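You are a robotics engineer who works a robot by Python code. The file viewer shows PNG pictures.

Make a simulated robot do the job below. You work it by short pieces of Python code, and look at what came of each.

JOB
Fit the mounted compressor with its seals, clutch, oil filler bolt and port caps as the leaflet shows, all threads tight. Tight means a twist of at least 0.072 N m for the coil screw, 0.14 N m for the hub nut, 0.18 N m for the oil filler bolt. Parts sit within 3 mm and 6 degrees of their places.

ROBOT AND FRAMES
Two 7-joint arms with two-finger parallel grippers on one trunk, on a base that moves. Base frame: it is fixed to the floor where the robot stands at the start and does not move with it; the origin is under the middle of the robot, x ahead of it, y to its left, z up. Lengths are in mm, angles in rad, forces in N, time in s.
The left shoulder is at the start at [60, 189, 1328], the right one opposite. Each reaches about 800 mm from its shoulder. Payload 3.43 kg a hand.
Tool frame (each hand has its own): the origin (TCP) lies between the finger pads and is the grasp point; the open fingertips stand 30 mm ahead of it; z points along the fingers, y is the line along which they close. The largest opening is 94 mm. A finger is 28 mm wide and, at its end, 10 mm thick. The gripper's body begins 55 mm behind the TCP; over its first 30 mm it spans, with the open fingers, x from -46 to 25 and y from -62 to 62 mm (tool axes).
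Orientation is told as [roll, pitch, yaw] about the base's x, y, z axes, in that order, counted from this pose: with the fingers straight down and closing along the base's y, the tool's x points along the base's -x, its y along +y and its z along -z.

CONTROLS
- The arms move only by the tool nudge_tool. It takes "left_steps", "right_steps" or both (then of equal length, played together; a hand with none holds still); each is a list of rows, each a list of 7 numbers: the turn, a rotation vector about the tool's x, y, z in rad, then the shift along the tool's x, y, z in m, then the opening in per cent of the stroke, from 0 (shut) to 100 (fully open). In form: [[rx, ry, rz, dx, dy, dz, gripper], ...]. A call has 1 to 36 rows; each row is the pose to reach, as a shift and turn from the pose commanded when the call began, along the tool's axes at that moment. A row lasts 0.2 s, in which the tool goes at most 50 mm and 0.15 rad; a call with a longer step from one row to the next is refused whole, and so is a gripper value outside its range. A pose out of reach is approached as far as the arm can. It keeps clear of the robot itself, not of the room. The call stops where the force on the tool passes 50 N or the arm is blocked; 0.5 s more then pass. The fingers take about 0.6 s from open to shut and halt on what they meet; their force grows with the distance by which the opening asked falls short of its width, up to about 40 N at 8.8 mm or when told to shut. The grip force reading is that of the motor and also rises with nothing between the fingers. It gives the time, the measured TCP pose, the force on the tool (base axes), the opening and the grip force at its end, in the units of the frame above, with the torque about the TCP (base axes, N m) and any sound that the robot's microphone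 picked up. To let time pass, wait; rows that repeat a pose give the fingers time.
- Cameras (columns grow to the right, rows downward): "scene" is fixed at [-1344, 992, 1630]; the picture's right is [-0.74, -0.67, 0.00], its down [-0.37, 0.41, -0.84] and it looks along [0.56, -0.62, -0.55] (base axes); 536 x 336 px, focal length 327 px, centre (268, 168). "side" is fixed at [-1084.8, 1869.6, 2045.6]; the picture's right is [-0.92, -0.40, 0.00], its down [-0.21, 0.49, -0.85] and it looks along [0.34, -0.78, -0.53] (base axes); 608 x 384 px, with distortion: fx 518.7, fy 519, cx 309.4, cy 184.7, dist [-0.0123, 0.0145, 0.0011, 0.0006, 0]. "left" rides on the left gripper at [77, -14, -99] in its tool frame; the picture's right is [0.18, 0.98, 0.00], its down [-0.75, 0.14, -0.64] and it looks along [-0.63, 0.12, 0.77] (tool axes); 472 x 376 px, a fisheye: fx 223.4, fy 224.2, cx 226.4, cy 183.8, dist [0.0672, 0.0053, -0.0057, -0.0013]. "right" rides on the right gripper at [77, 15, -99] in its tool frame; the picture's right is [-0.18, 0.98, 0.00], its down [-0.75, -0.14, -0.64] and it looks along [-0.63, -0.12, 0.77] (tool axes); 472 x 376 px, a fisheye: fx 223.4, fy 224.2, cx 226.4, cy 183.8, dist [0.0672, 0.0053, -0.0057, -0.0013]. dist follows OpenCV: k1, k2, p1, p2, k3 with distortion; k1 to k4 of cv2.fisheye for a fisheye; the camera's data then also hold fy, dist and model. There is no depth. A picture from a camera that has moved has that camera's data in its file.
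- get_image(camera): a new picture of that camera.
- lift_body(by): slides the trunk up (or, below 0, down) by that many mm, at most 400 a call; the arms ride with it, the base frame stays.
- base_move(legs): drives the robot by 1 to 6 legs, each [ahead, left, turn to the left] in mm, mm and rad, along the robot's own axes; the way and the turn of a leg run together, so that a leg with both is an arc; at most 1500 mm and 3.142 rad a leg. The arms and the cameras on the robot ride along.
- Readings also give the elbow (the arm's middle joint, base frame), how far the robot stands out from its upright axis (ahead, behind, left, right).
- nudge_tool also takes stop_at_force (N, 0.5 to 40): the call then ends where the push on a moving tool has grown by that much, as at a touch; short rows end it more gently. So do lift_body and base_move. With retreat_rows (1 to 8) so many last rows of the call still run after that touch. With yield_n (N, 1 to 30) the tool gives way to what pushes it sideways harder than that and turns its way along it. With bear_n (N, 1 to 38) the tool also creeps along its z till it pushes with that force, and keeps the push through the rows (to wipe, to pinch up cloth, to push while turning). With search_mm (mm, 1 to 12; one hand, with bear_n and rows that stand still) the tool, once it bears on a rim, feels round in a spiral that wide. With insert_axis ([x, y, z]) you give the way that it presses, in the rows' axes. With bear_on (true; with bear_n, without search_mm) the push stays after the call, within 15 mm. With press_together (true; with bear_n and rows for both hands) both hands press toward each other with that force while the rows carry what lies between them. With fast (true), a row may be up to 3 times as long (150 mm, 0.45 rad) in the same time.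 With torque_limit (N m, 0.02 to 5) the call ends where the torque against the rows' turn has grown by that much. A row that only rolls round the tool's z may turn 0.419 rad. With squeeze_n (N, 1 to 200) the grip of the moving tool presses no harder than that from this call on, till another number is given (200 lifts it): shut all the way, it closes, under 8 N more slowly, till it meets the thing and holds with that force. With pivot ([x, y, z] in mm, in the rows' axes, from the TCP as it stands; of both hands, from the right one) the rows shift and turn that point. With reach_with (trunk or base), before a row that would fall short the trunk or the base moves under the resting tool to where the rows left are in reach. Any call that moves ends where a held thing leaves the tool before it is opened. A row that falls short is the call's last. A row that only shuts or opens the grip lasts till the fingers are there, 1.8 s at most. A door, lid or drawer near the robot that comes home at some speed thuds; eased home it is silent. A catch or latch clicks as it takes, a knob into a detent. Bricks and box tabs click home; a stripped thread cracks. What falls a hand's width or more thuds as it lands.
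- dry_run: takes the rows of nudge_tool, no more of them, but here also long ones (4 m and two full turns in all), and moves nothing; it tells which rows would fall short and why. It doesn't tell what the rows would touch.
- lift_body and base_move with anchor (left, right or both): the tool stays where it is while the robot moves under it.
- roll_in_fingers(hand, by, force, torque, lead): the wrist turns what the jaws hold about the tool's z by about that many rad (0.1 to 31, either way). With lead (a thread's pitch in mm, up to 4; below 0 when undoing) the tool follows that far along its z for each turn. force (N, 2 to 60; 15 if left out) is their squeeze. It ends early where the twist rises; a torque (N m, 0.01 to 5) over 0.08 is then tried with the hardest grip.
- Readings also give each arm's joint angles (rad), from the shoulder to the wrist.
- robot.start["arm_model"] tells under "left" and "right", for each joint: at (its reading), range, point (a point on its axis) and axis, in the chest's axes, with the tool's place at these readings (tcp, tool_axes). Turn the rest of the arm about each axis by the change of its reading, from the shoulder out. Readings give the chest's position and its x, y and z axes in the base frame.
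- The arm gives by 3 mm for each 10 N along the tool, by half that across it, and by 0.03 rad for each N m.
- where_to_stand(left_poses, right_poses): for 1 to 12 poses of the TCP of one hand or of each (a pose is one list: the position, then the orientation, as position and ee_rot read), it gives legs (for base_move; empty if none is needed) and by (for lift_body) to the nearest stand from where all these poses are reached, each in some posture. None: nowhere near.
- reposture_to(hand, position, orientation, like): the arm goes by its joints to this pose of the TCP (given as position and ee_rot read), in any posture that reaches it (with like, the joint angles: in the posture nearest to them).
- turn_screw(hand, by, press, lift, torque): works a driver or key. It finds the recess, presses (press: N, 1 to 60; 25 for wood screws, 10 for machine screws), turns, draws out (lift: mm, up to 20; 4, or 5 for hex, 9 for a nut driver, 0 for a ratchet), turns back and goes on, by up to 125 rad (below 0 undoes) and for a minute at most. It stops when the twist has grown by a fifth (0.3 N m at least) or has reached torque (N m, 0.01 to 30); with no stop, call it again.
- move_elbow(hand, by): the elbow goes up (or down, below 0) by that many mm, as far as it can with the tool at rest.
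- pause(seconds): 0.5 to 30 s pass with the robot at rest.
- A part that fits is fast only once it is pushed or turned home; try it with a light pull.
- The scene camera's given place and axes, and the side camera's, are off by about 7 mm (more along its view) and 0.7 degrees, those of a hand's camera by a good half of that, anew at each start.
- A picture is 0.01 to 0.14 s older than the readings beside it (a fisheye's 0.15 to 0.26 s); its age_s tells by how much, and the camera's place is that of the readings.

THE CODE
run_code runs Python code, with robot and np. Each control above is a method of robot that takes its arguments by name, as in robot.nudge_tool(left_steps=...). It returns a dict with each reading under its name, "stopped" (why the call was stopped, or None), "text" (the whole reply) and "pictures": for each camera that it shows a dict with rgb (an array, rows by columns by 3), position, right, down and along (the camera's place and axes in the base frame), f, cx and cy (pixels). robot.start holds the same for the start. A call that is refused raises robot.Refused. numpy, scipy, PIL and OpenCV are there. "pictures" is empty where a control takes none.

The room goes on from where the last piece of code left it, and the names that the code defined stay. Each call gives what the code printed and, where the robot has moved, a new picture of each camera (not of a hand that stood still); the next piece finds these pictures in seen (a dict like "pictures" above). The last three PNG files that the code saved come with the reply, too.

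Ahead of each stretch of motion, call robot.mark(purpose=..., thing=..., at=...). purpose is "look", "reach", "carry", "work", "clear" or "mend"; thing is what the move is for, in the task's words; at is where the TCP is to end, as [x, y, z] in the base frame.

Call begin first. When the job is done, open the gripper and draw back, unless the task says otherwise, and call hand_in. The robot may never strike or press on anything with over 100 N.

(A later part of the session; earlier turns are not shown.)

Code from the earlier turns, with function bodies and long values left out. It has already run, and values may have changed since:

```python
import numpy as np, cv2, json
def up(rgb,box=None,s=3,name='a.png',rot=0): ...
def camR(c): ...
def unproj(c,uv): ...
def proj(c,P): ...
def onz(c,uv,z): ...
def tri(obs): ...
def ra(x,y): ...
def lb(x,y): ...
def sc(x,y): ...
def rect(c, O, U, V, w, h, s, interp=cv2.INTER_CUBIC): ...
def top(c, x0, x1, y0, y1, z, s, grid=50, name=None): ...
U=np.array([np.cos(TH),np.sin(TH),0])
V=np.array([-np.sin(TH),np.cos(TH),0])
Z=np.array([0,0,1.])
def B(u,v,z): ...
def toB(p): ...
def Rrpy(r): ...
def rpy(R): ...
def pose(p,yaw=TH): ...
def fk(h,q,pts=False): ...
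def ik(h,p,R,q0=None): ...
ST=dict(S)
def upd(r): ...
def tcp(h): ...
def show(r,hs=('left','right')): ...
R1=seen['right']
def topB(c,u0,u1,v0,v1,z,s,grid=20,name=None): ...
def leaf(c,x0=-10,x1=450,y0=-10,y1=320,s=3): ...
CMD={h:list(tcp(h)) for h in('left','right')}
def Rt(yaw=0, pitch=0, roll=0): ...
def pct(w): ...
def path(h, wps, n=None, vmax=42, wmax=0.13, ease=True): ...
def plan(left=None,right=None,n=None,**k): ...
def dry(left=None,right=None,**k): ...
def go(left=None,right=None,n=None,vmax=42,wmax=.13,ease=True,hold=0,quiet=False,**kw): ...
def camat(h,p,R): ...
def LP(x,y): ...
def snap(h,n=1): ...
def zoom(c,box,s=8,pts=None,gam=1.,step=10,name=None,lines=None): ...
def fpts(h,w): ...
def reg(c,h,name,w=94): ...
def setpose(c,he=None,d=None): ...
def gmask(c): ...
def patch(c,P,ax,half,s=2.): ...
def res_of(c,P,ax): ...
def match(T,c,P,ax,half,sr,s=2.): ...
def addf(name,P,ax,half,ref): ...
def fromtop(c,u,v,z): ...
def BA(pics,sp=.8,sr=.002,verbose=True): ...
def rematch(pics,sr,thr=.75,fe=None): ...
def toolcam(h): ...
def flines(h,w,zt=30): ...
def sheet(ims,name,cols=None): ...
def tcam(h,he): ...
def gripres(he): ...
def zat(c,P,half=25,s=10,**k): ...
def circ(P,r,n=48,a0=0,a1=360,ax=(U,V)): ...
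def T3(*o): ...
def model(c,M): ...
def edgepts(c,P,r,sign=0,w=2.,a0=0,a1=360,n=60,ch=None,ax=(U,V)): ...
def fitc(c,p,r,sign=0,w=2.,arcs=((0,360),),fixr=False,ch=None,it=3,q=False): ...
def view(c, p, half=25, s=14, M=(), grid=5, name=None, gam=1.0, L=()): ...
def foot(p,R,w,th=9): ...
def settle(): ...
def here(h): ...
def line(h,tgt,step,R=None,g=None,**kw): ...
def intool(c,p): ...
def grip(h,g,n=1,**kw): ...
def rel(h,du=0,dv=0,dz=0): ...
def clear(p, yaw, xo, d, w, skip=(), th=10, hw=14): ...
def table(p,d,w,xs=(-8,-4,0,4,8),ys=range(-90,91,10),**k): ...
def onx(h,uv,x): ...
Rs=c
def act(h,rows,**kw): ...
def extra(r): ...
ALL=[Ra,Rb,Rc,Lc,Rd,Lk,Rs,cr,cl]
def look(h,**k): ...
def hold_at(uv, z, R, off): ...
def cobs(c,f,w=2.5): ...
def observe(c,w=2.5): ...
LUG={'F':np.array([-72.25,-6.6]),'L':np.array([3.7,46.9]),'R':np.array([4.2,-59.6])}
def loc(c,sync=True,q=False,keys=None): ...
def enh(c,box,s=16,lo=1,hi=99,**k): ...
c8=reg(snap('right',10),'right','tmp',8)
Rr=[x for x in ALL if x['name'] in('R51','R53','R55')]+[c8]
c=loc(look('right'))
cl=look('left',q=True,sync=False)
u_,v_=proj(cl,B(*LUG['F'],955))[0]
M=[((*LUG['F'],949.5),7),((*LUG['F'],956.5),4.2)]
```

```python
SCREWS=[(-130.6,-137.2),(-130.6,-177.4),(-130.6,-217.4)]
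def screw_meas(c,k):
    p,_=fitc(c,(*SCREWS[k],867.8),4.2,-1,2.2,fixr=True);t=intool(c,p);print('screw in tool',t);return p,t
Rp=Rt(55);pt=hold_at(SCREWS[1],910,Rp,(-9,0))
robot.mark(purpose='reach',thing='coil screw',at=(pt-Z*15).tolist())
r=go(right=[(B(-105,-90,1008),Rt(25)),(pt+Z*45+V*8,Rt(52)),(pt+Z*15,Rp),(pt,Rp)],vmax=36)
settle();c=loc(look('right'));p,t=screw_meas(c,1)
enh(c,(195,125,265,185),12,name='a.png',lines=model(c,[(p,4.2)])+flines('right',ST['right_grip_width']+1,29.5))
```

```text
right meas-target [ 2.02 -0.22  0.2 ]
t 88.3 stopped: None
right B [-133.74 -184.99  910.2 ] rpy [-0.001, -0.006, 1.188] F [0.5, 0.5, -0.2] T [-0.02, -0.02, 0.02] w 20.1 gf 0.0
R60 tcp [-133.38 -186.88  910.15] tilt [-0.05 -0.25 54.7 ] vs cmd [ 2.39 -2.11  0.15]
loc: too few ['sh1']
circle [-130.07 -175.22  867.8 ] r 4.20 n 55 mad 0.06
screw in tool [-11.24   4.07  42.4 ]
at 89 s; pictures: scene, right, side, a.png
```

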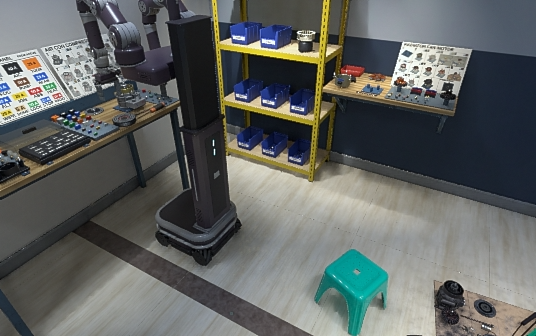

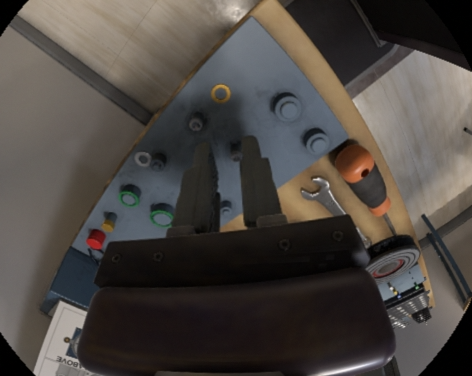

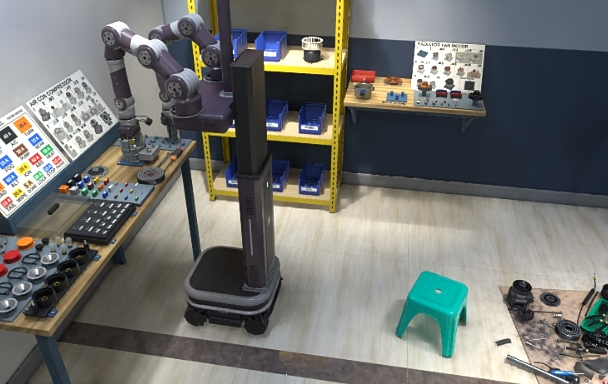

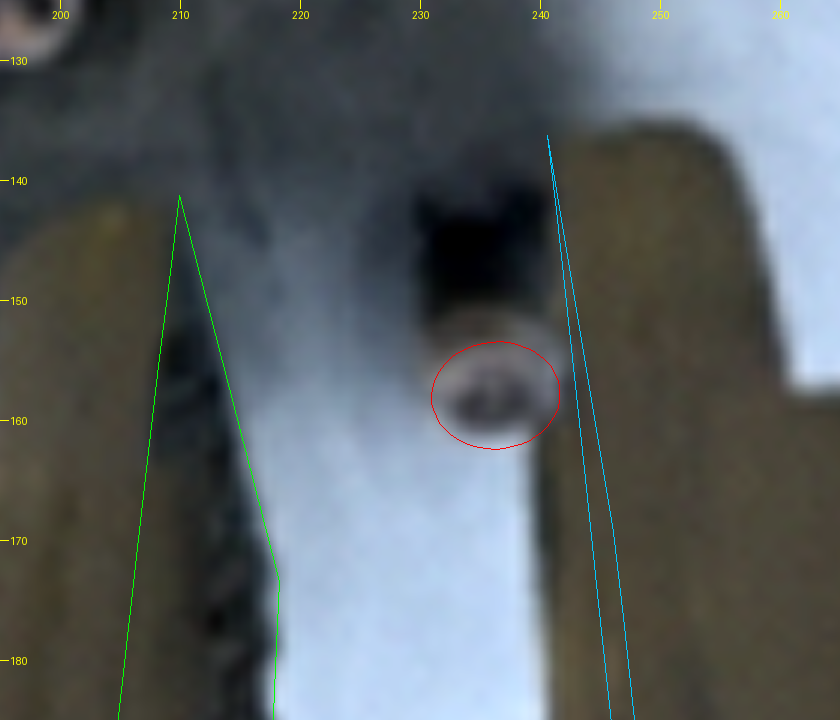

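```python
def pix_tool(c,uv,z): return c['tR'].T@(onz(c,uv,z)[0]-c['tp'])
def tshift(h,dx,dy,dz=0): return CMD[h][0]+CMD[h][1]@np.array([dx,dy,0])+Z*dz
t=pix_tool(c,(235.7,156.0),866.8);print(t)
e=.8*(t[:2]-[-8.7,0]);dz=895-CMD['right'][0][2]
r=go(right=[(tshift('right',*e,-3),Rp),(tshift('right',*e,dz),Rp)],n=5,ease=False,stop_at_force=3)
settle();c=look('right')
enh(c,(200,135,260,190),14,name='a.png',lines=[proj(c,circ(c['tp']+c['tR']@[-8.7,0,c['tp'][2]-z],r)) for z,r in((868.4,4.2),(865.2,4.2),(855.2,3.9))])
```

```text
[-9.95  3.83 43.39]
right meas-target [-3.57  1.96 -2.1 ]
t 90.3 stopped: None
right B [-138.87 -182.34  892.9 ] rpy [0.001, -0.004, 1.199] F [-0.1, 0.2, 0.1] T [0.03, -0.01, 0.06] w 20.1 gf 0.1
R61 tcp [-137.02 -183.5   892.63] tilt [ 0.02 -0.1  55.31] vs cmd [-1.71  0.81 -2.37]
at 91 s; pictures: scene, right, side, a.png
```

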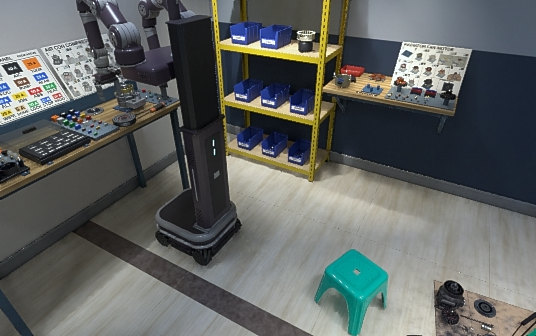

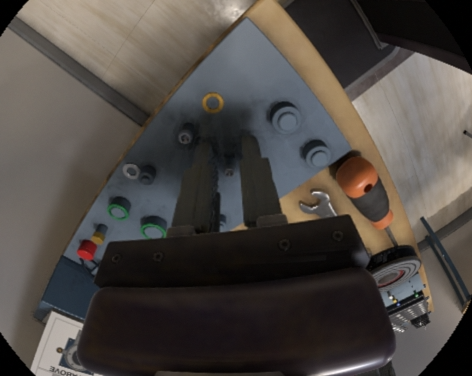

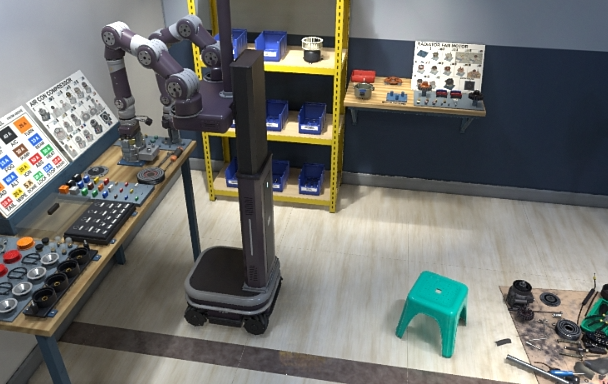

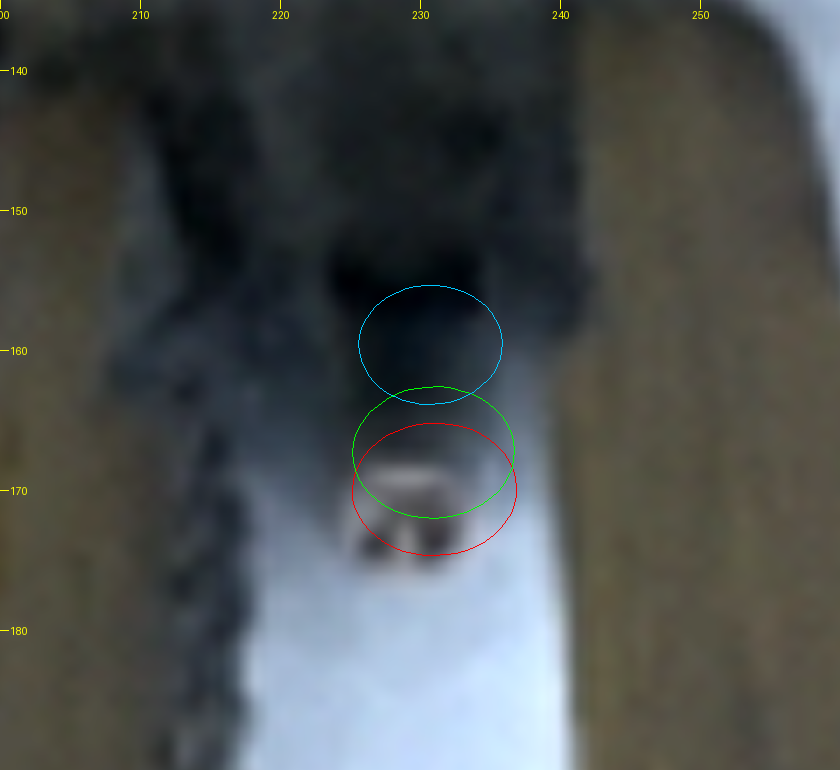

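```python
r=go(right=[(tshift('right',-.9,-1.1,2.0),None,pct(13))],n=2,ease=False,quiet=True)
r=grip('right',0,squeeze_n=20)
zg=ST['right_position'][2];print(zg)
r=go(right=[(rel('right',0,0,16),None)],n=4,ease=False,quiet=True)
if ST['right_grip_width']>6:
    Rp=Rt(110);pt=hold_at(LUG['R'],1012,Rp,(-9,0))
    robot.mark(purpose='carry',thing='coil screw',at=(pt-Z*29).tolist())
    r=go(right=[(B(-100,-160,980),Rt(70)),(pt+Z*22-V*20-U*15,Rt(105)),(pt+Z*10,Rp),(pt,Rp)],vmax=34)
    settle();c=loc(look('right'))
    print('screw tip - hole',toB(c['tp']+c['tR']@[-9.0,0,38.2])-[*LUG['R'],949.5])
    enh(c,(205,122,255,175),14,name='a.png',lines=[proj(c,circ(c['tp']+c['tR']@[-9.0,0,z],r)) for z,r in((38.2,2.4),)]+model(c,[((*LUG['R'],949.5),7)]))
```

```text
t 92.1 stopped: None
right B [-135.73 -181.24  896.4 ] rpy [0.0, -0.002, 1.197] F [0.3, -2.1, 1.6] T [-0.03, 0.04, -0.02] w 8.3 gf 28.4
896.4
right meas-target [0.45 2.52 0.5 ]
t 95.6 stopped: None
right B [   7.73  -65.54 1012.5 ] rpy [-0.001, 0.003, 2.15] F [1.0, -0.7, 0.4] T [0.02, 0.0, 0.01] w 8.0 gf 26.9
R62 tcp [   9.03  -67.05 1013.53] tilt [ -0.21   0.17 109.85] vs cmd [1.76 1.   1.53]
loc ['portL', 'portR', 'psR', 'cu', 'sh1', 'sh2', 'nut'] d [-1.11 -0.82 -0.6 ] px 0.13 tcp [   7.92  -67.87 1012.92]
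screw tip - hole [ 0.83  0.14 25.2 ]
at 96 s; pictures: scene, right, side, a.png
```

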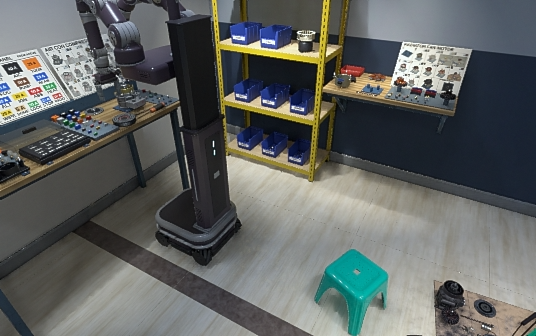

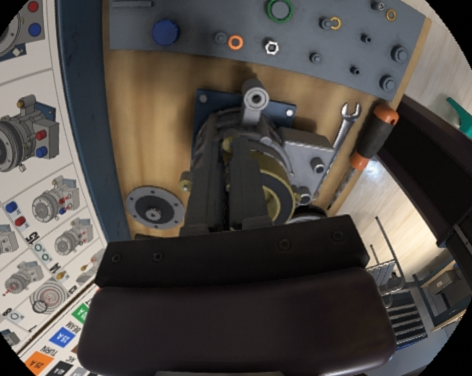

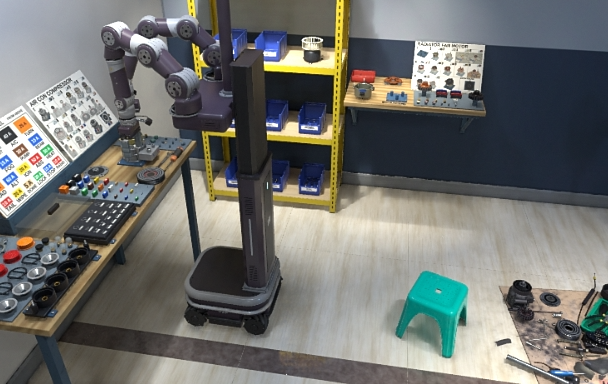

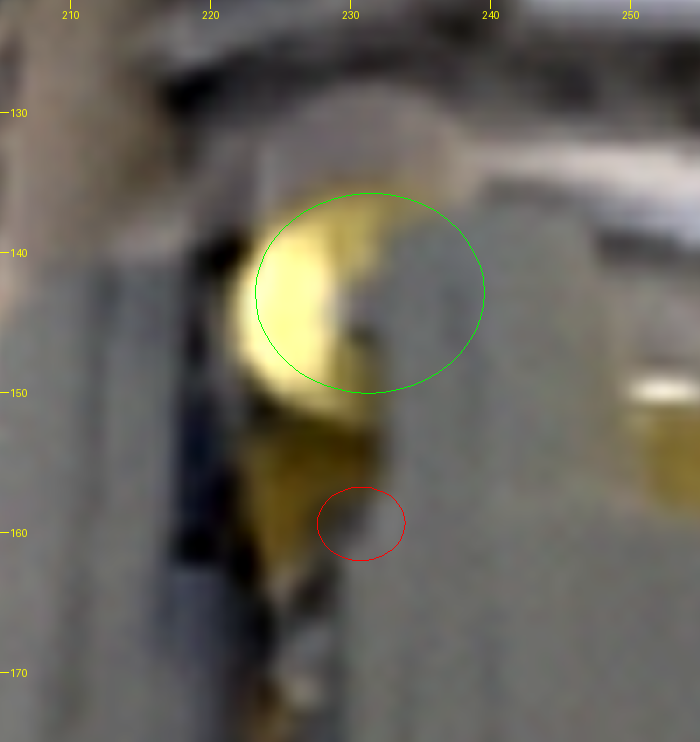

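```python
LUG['R']=np.array([4.2,-59.2])
def scr_view(c,k,tip=38.2,xo=-9.):
    print('screw tip - hole',toB(c['tp']+c['tR']@[xo,0,tip])-[*LUG[k],949.5])
    return enh(c,(212,140,246,178),18,step=5,lines=[proj(c,circ(c['tp']+c['tR']@[xo,0,tip],2.4))]+model(c,[((*LUG[k],949.5),7.7),((*LUG[k],949.5),3)]))
r=go(right=[(rel('right',-.5,.1,-3),Rp),(rel('right',-.5,.1,-21),Rp)],n=6,ease=False,stop_at_force=3)
settle();c=loc(look('right'));scr_view(c,'R').save('a.png')
```

```text
right meas-target [-0.72  1.35  1.78]
t 97.8 stopped: None
right B [  6.7  -66.42 993.7 ] rpy [-0.003, 0.001, 2.148] F [0.3, -0.1, 0.2] T [0.01, 0.02, -0.04] w 8.0 gf 26.7
R63 tcp [  8.13 -68.75 992.4 ] tilt [ -0.3    0.14 109.84] vs cmd [ 0.71 -0.98  0.47]
loc ['portR', 'psR', 'cu', 'sh1', 'sh2', 'nut'] d [-1.64  0.31 -0.08] px 0.16 tcp [  6.49 -68.44 992.32]
screw tip - hole [-0.56 -0.77  4.6 ]
at 98 s; pictures: scene, right, side, a.png
```

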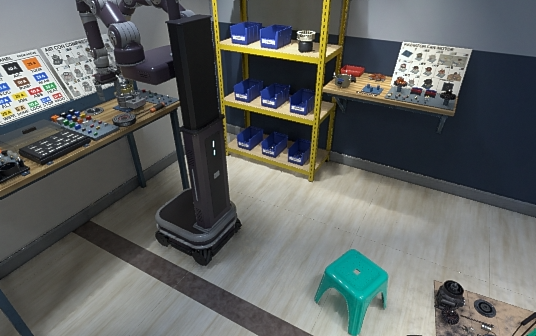

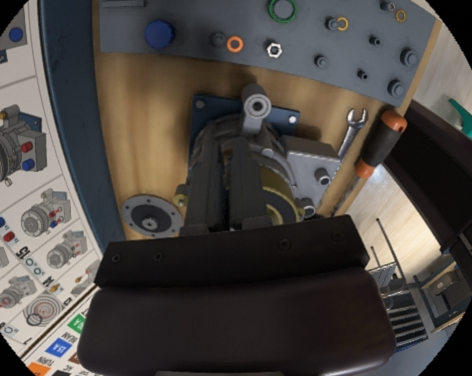

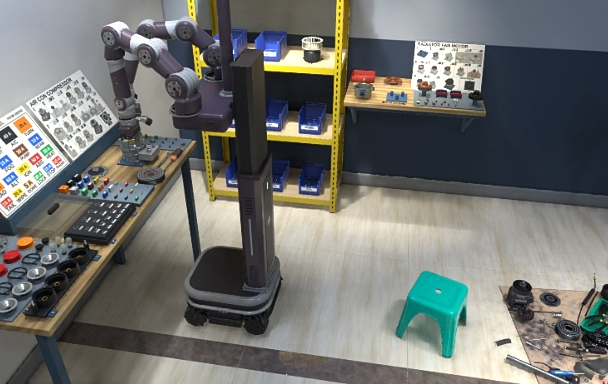

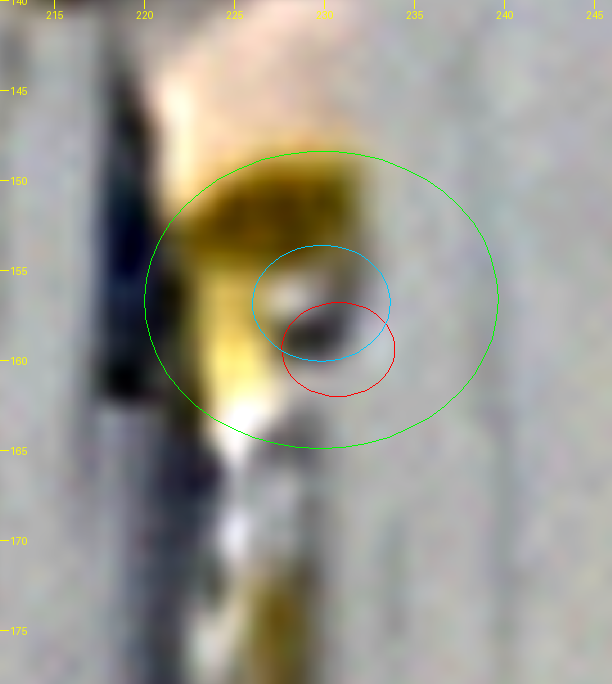

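```python
robot.mark(purpose='work',thing='coil screw',at=rel('right',.6,.8,-9).tolist())
r=go(right=[(rel('right',.6,.8,-.5),None),(rel('right',.6,.8,-13),None)],n=8,ease=False,stop_at_force=3)
settle();c=loc(look('right'));I1=scr_view(c,'R')
if c['tp'][2]>985.5:
    r=act('right',[[0,0,0,0,0,0,0]]*3,bear_n=6,search_mm=2,squeeze_n=35)
    settle();c=loc(look('right'))
sheet([I1,scr_view(c,'R')],'a.png')
```

```text
t 100.1 stopped: stopped in row 7 (right hand): the force on the tool changed by as much as was asked; the commanded pose now lies on the row's line, as far along as the tool got
right B [  7.32 -67.7  987.  ] rpy [-0.003, 0.001, 2.148] F [-0.5, -0.6, -0.5] T [0.02, 0.02, 0.03] w 8.0 gf 26.7
R64 tcp [  7.68 -66.63 988.01] tilt [ -0.2    0.11 109.8 ] vs cmd [0.36 1.07 1.01]
loc ['portR', 'psR', 'cu', 'sh1', 'sh2', 'nut'] d [-0.36 -1.56 -0.43] px 0.16 tcp [  7.32 -68.2  987.58]
screw tip - hole [ 0.23 -0.55 -0.14]
t 106.5 stopped: stopped in row 3 (right hand): it sank and bears again, or is held from two sides; the commanded pose is now the measured one
right B [  5.63 -66.17 983.1 ] rpy [0.0, -0.002, 2.157] F [1.8, -3.0, -0.1] T [-0.02, -0.07, 0.02] w 7.9 gf 32.6
  > the right tool went since the first touch: [-0.8, 0.7, -3.9]
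R65 tcp [  6.92 -65.67 984.36] tilt [  0.05  -0.2  110.28] vs cmd [1.29 0.5  1.26]
loc ['portR', 'psR', 'cu', 'sh2', 'nut'] d [-0.16 -1.31 -0.86] px 0.13 tcp [  6.77 -66.98 983.5 ]
screw tip - hole [-0.63  0.76 -4.17]
at 107 s; pictures: scene, right, side, a.png
```

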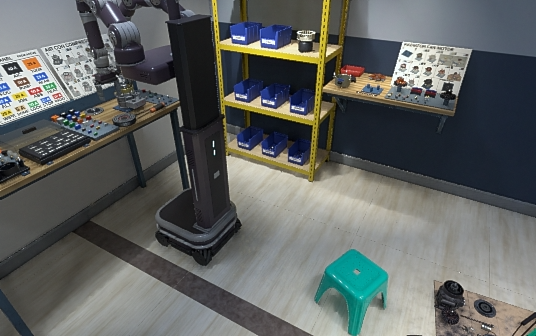

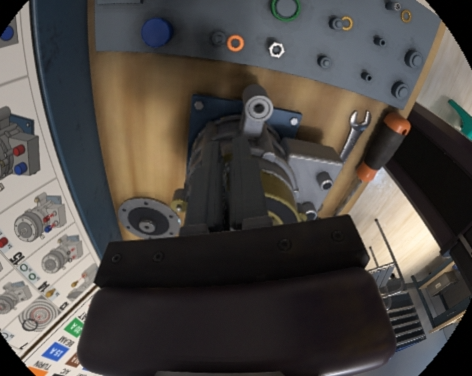

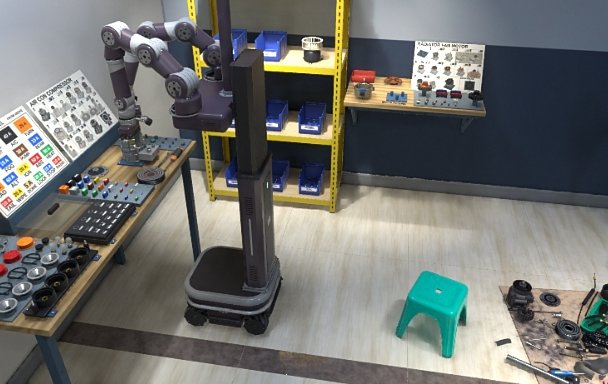

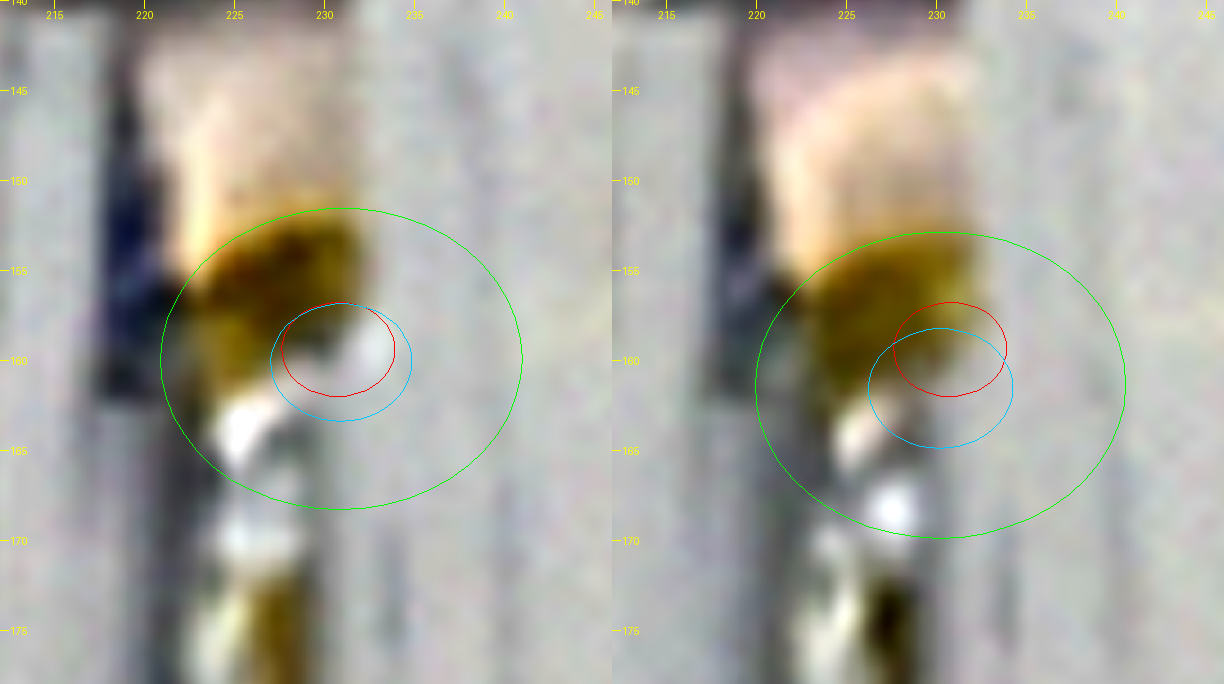

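```python
robot.mark(purpose='clear',thing='coil screw',at=rel('right',0,-4,30).tolist())
r=act('right',[[0,0,0,0,0,0,pct(16)],[0,0,0,.001,0,-.008,pct(18)],[0,0,0,.003,0,-.02,pct(20)],[0,0,0,.004,0,-.03,pct(20)]])
c=look('right');I1=enh(c,(210,125,250,170),14,lines=model(c,[((*LUG['R'],949.5),7.7),((*LUG['R'],956.7),4.2)]))
Rp=Rt(0);pt=hold_at(SCREWS[2],910,Rp,(-9,0))
robot.mark(purpose='reach',thing='coil screw',at=(pt-Z*15).tolist())
r=go(right=[(B(-60,-150,995),Rt(60)),(pt+Z*45+V*8+U*6,Rt(8)),(pt+Z*15,Rp),(pt,Rp)],vmax=36)
settle();c=loc(look('right'))
sheet([I1,enh(c,(200,125,260,180),12,lines=[proj(c,circ(c['tp']+c['tR']@[-8.7,0,c['tp'][2]-z],r)) for z,r in((868.6,4.2),(865.2,4.2),(855.2,3.9))])],'a.png')
```

```text
t 108.5 stopped: None
right B [   5.38  -67.65 1012.9 ] rpy [0.002, -0.002, 2.157] F [-0.5, 0.1, -1.1] T [0.01, 0.05, -0.02] w 20.0 gf 0.1
R66 tcp [   7.49  -65.85 1014.82] tilt [  0.07  -0.18 110.28] vs cmd [2.11 1.8  1.92]
right meas-target [-0.36 -5.17 -4.  ]
t 112.2 stopped: None
right B [-139.96 -222.57  906.  ] rpy [0.005, -0.003, 0.23] F [0.2, 0.6, -0.5] T [0.01, 0.04, 0.0] w 20.0 gf 0.1
R67 tcp [-140.4  -222.67  906.3 ] tilt [ 0.28 -0.13  0.04] vs cmd [-0.44 -0.1   0.3 ]
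loc: too few ['psR']
at 113 s; pictures: scene, right, side, a.png
```

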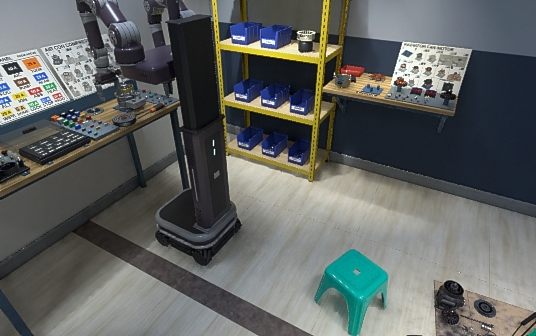

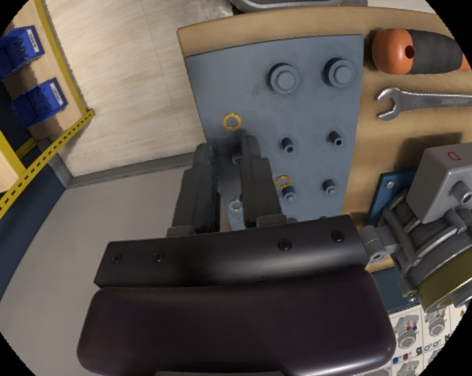

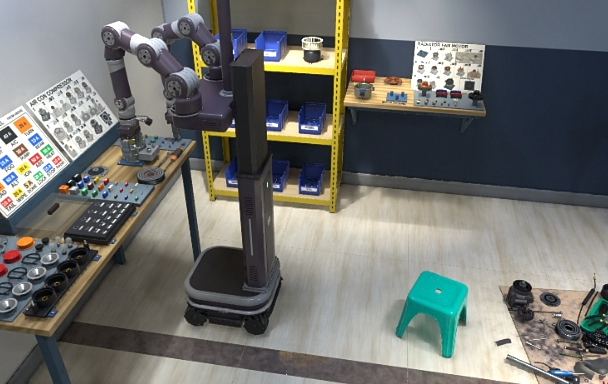

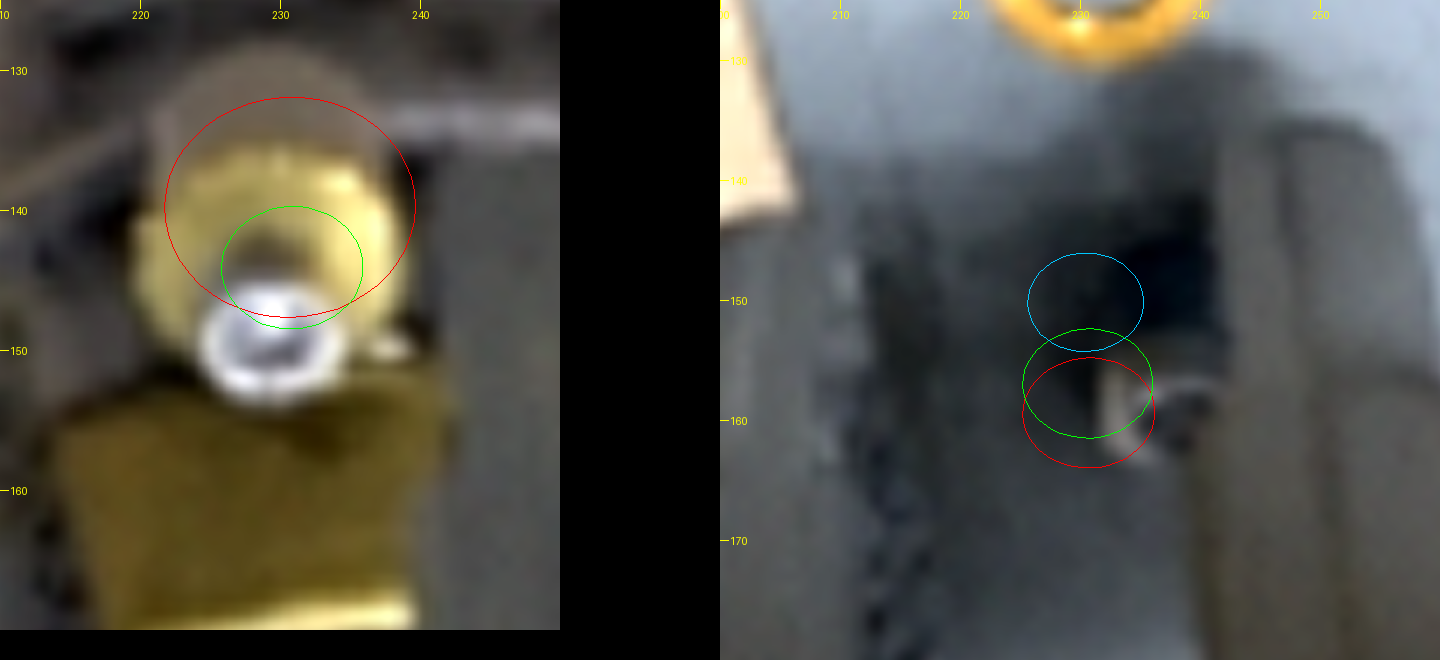

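```python
t=pix_tool(c,(237.3,159.8),868.6);print(t)
e=.8*(t[:2]-[-8.7,0]);dz=895.3-CMD['right'][0][2]
r=go(right=[(tshift('right',*e,-1.5),Rp),(tshift('right',*e,dz),Rp)],n=5,ease=False,stop_at_force=3)
settle();c=look('right')
enh(c,(205,140,255,185),16,name='a.png',lines=[proj(c,circ(c['tp']+c['tR']@[-8.7,0,c['tp'][2]-z],r)) for z,r in((868.6,4.2),(865.2,4.2),(855.2,3.9))])
```

```text
[-9.92  4.87 37.75]
right meas-target [0.97 3.45 2.68]
t 114.2 stopped: None
right B [-138.45 -215.33  898.  ] rpy [0.0, 0.007, 0.228] F [0.3, 0.0, 0.8] T [0.01, 0.0, -0.02] w 20.0 gf 0.0
R68 tcp [-138.21 -217.4   896.54] tilt [-0.08  0.36 -0.07] vs cmd [1.21 1.37 1.22]
at 115 s; pictures: scene, right, side, a.png
```

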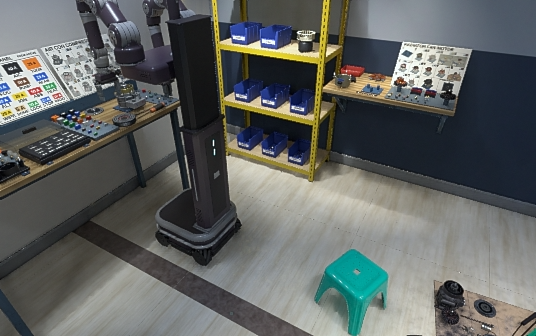

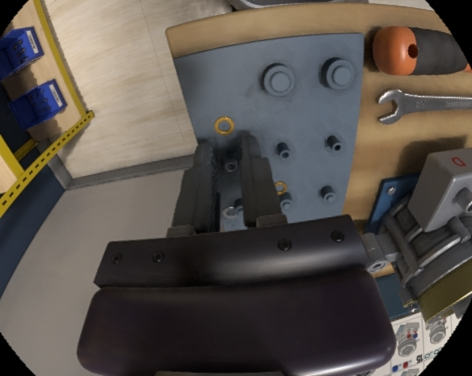

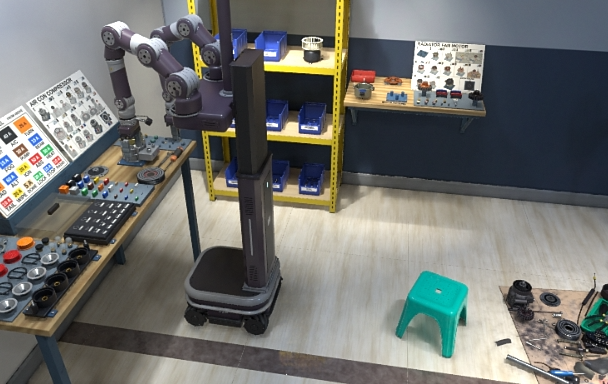

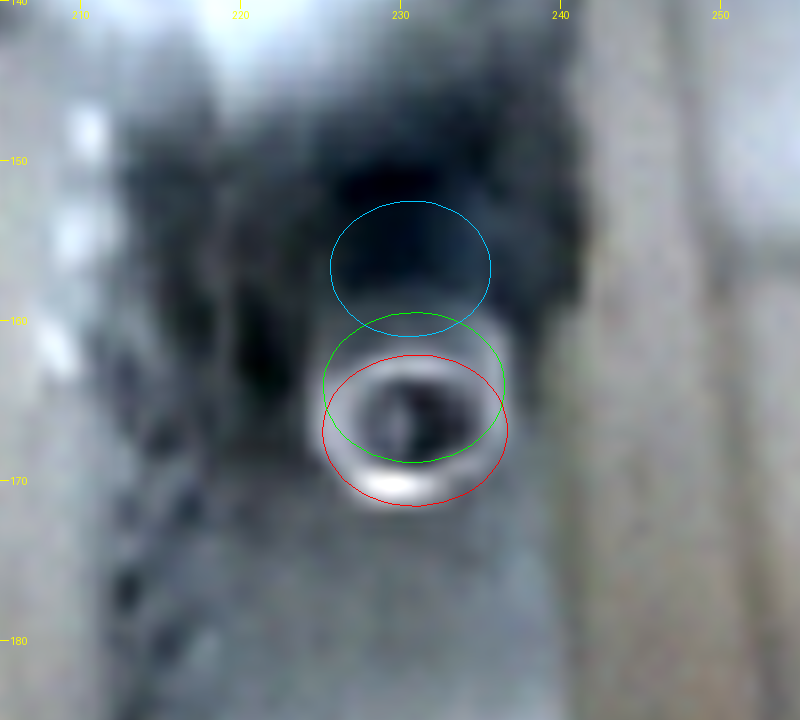

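```python
r=go(right=[(tshift('right',0,-.2,-1.7),None,pct(13))],n=2,ease=False,quiet=True)
r=grip('right',0,squeeze_n=20)
zg=ST['right_position'][2]
r=go(right=[(rel('right',0,0,16),None)],n=4,ease=False,quiet=True)
if ST['right_grip_width']>6:
    Rp=Rt(-110);pt=hold_at(LUG['L'],1012,Rp,(-9,0))
    robot.mark(purpose='carry',thing='coil screw',at=(pt-Z*29).tolist())
    WR=[(B(-120,-180,985),Rt(-15)),(B(-80,-70,1062),Rt(-55)),(pt+Z*52-V*12-U*10,Rt(-100)),(pt+Z*22,Rp),(pt,Rp)];WL=[(B(-135,205,1010),Rt(0))]
    dry(right=WR,left=WL,vmax=34)
    r=go(right=WR,left=WL,vmax=34)
    settle();c=loc(look('right'))
    print('screw tip - hole',toB(c['tp']+c['tR']@[-8.7,0,38.2])-[*LUG['L'],949.5])
    enh(c,(205,122,255,175),14,name='a.png',lines=[proj(c,circ(c['tp']+c['tR']@[-8.7,0,z],r)) for z,r in((38.2,2.4),)]+model(c,[((*LUG['L'],949.5),7.7),((*LUG['L'],949.5),3)]))
```

```text
t 116.2 stopped: None
right B [-137.76 -216.31  895.1 ] rpy [-0.004, 0.004, 0.232] F [1.6, 1.6, -0.2] T [0.02, -0.03, -0.02] w 8.5 gf 27.0
16 rows; every row is in reach
left meas-target [ 0.61  0.22 -0.7 ]
right meas-target [-1.86  3.7  -0.7 ]
t 121.7 stopped: None
left B [-134.39  205.22 1009.3 ] rpy [0.0, -0.006, 0.237] F [0.5, 1.1, 0.1] T [0.03, -0.03, -0.04] w 93.7 gf 0.1
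right B [   4.92   59.05 1011.3 ] rpy [0.001, -0.003, -1.688] F [0.0, 0.6, 0.6] T [-0.01, 0.01, 0.03] w 8.1 gf 25.5
R69 tcp [   6.42   57.59 1011.78] tilt [   0.15   -0.23 -109.94] vs cmd [-0.35  2.23 -0.22]
loc ['psL', 'pred'] d [ 0.72  0.15 -0.13] px 0.07 tcp [   7.15   57.74 1011.65]
screw tip - hole [ 0.53  2.48 23.98]
at 122 s; pictures: scene, right, left, side, a.png
```

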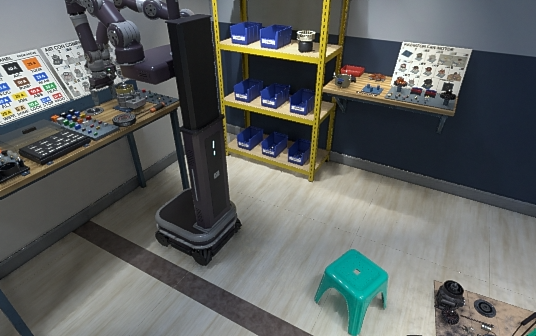

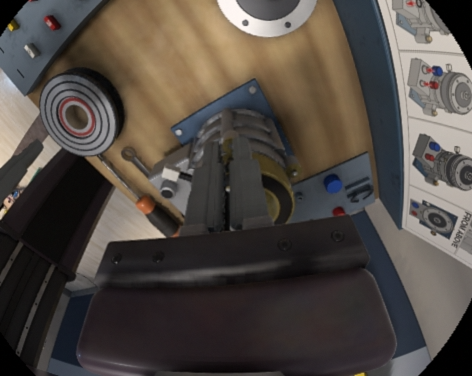

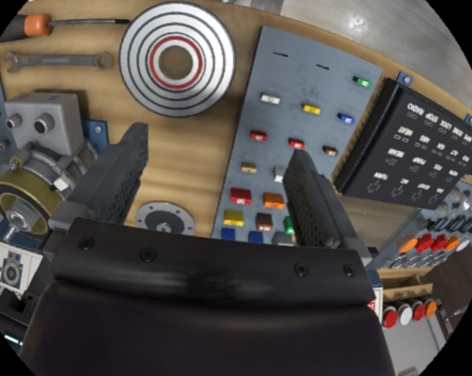

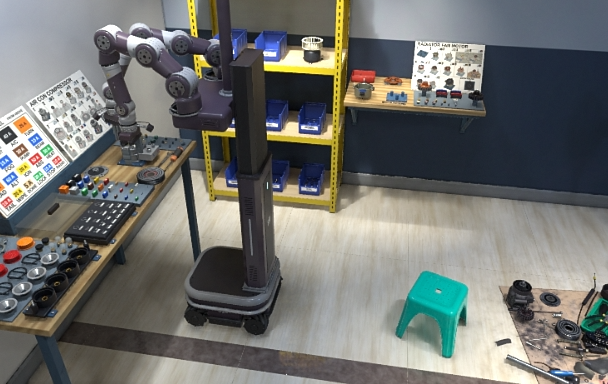

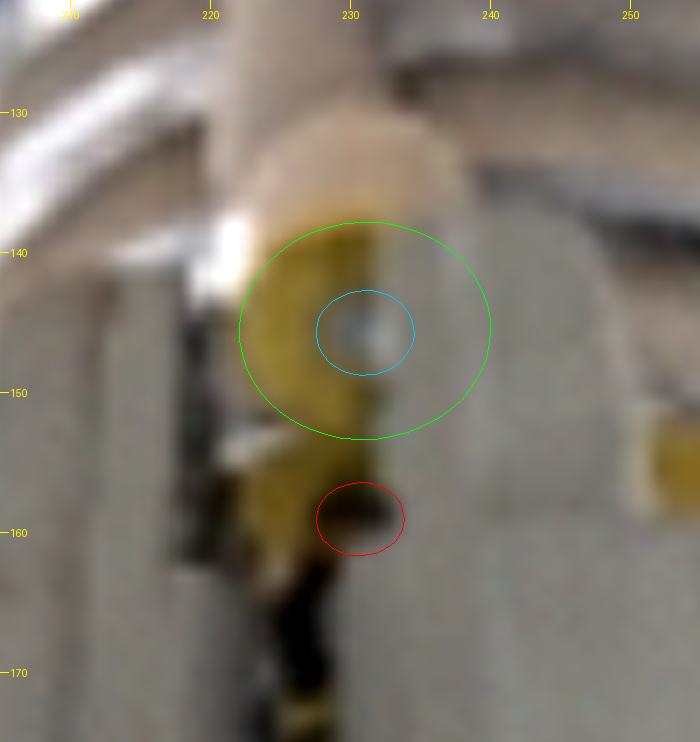

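```python
r=go(right=[(rel('right',-.4,-1.8,-3),Rp),(rel('right',-.4,-1.8,-21),Rp)],n=6,ease=False,stop_at_force=3)
settle();c=loc(look('right'));scr_view(c,'L',xo=-8.8).save('a.png')
```

```text
right meas-target [-2.04  0.49 -0.65]
t 123.9 stopped: None
right B [  4.71  56.43 990.  ] rpy [0.001, -0.005, -1.688] F [0.5, -0.5, 0.6] T [0.01, 0.01, 0.01] w 8.1 gf 25.9
R70 tcp [  5.32  56.82 990.88] tilt [   0.1    -0.3  -109.94] vs cmd [-1.43  0.88  0.23]
loc ['psL', 'pred'] d [ 0.86 -0.8  -0.15] px 0.14 tcp [  6.18  56.02 990.74]
screw tip - hole [-0.51  0.61  3.09]
at 124 s; pictures: scene, right, side, a.png
```

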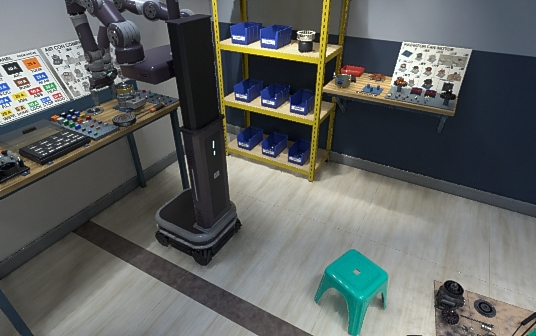

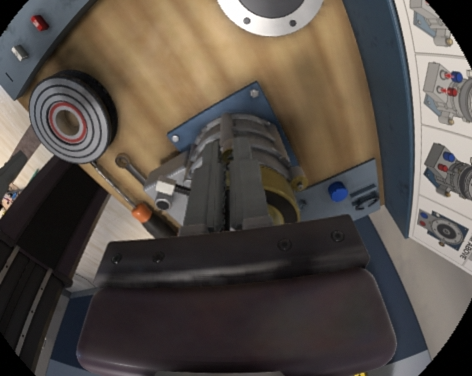

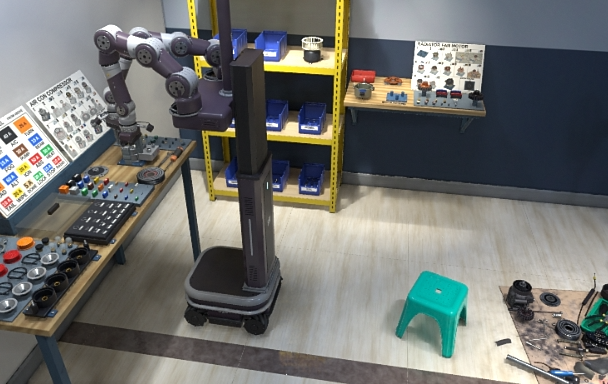

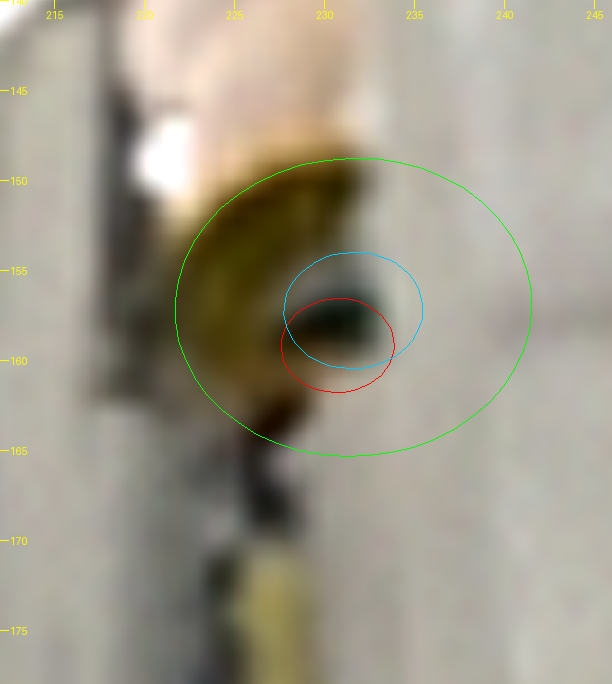

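```python
robot.mark(purpose='work',thing='coil screw',at=rel('right',.2,-.4,-8).tolist())
r=go(right=[(rel('right',.2,-.4,-.5),None),(rel('right',.2,-.4,-12),None)],n=8,ease=False,stop_at_force=3)
c=loc(look('right'));I1=scr_view(c,'L')
if c['tp'][2]>985.0:
    r=act('right',[[0,0,0,0,0,0,0]]*3,bear_n=6,search_mm=2,squeeze_n=35)
    settle();c=loc(look('right'))
sheet([I1,scr_view(c,'L')],'a.png')
```

```text
t 126.1 stopped: stopped in row 6 (right hand): the force on the tool changed by as much as was asked; the commanded pose now lies on the row's line, as far along as the tool got
right B [  4.99  53.69 985.  ] rpy [0.0, -0.005, -1.688] F [-1.7, -0.2, 0.8] T [-0.03, 0.05, -0.03] w 8.1 gf 25.4
R71 tcp [  4.6   54.9  984.74] tilt [   0.07   -0.27 -109.96] vs cmd [-0.38  1.21 -0.26]
loc ['portL', 'psL', 'pred'] d [ 1.86 -0.21 -0.12] px 0.14 tcp [  6.47  54.69 984.62]
screw tip - hole [-0.28 -0.87 -3.04]
screw tip - hole [-0.28 -0.87 -3.04]
at 126 s; pictures: scene, right, side, a.png
```

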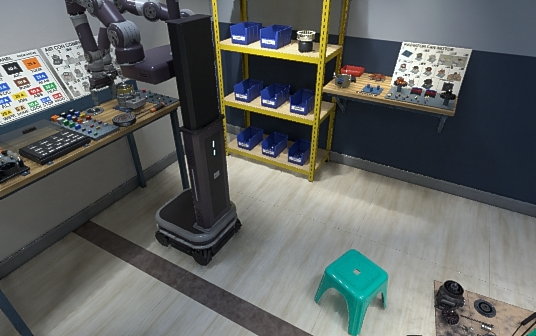

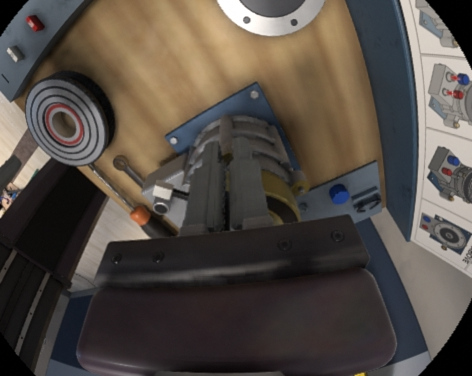

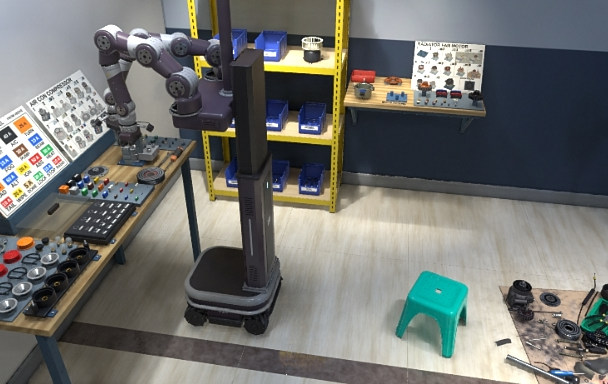

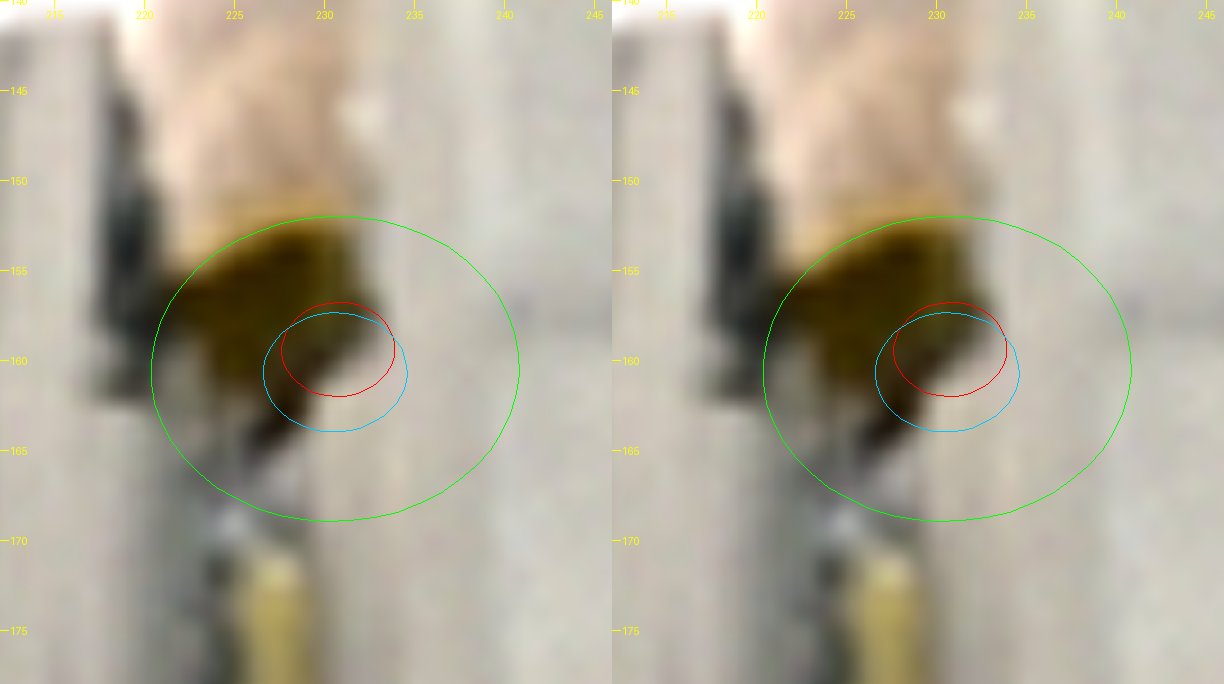

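```python
r=act('right',[[0,0,0,0,0,0,0]]*3,bear_n=6,search_mm=1.5,squeeze_n=35)
c=loc(look('right'));scr_view(c,'L').save('a.png')
```

```text
t 143.2 stopped: None
right B [  5.87  54.82 983.9 ] rpy [0.0, -0.004, -1.669] F [-1.5, -0.9, 6.3] T [-0.05, 0.06, -0.02] w 7.9 gf 32.1
  > the right tool went since the first touch: [-0.1, 0.1, -0.8]
R72 tcp [  5.79  55.52 982.3 ] tilt [  -0.04   -0.29 -108.96] vs cmd [-0.08  0.7  -1.6 ]
loc ['portL', 'psL', 'pred'] d [ 0.77 -0.9   0.85] px 0.06 tcp [  6.56  54.62 983.15]
screw tip - hole [-0.14 -0.98 -4.5 ]
at 143 s; pictures: scene, side, a.png
```

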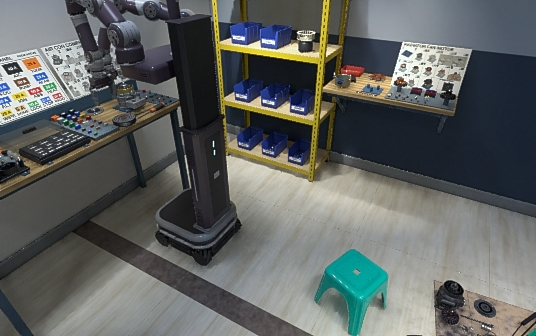

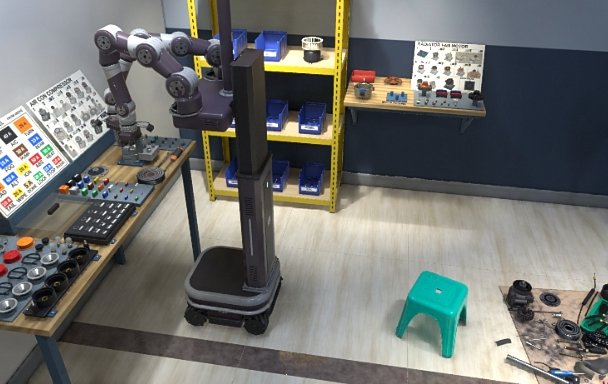

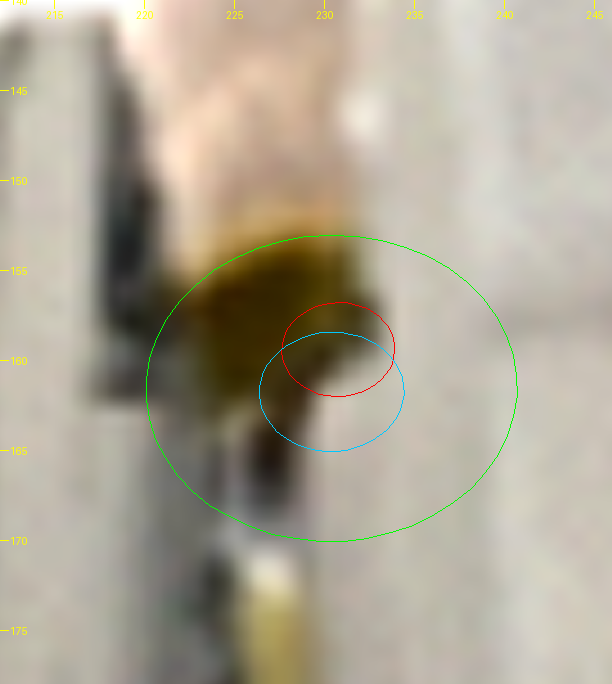

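```python
robot.mark(purpose='clear',thing='coil screw',at=rel('right',0,4,60).tolist())
r=act('right',[[0,0,0,0,0,0,pct(16)],[0,0,0,.001,0,-.008,pct(18)],[0,0,0,.003,0,-.02,pct(20)],[0,0,0,.004,0,-.035,pct(20)]])
settle();c=loc(look('right'));cl=loc(look('left',q=True))
enh(c,(210,120,250,165),10,lines=model(c,[((*LUG['L'],949.5),7.7),((*LUG['L'],956.7),4.2)]),name='a.png')
R62=[x for x in ALL if x['name']=='R62'][0]
sheet([topB(x,-230,-140,-125,115,861,5,10) for x in(R1,Rs,cl,R62)],'b.png',1)
```

```text
t 145.1 stopped: None
right B [   6.73   57.6  1017.  ] rpy [0.004, 0.0, -1.685] F [0.3, -0.3, 0.0] T [0.04, 0.01, -0.02] w 19.7 gf 0.1
R73 tcp [   7.12   58.43 1016.59] tilt [   0.21   -0.04 -109.84] vs cmd [ 0.39  0.84 -0.41]
loc ['psL', 'pred'] d [ 1.36  0.01 -0.37] px 0.10 tcp [   8.48   58.44 1016.22]
loc ['portL', 'portR', 'pred'] d [-0.08  1.43  0.33] px 0.05 tcp [-134.98  204.5  1009.17]
at 146 s; pictures: scene, right, side, a.png, b.png
```

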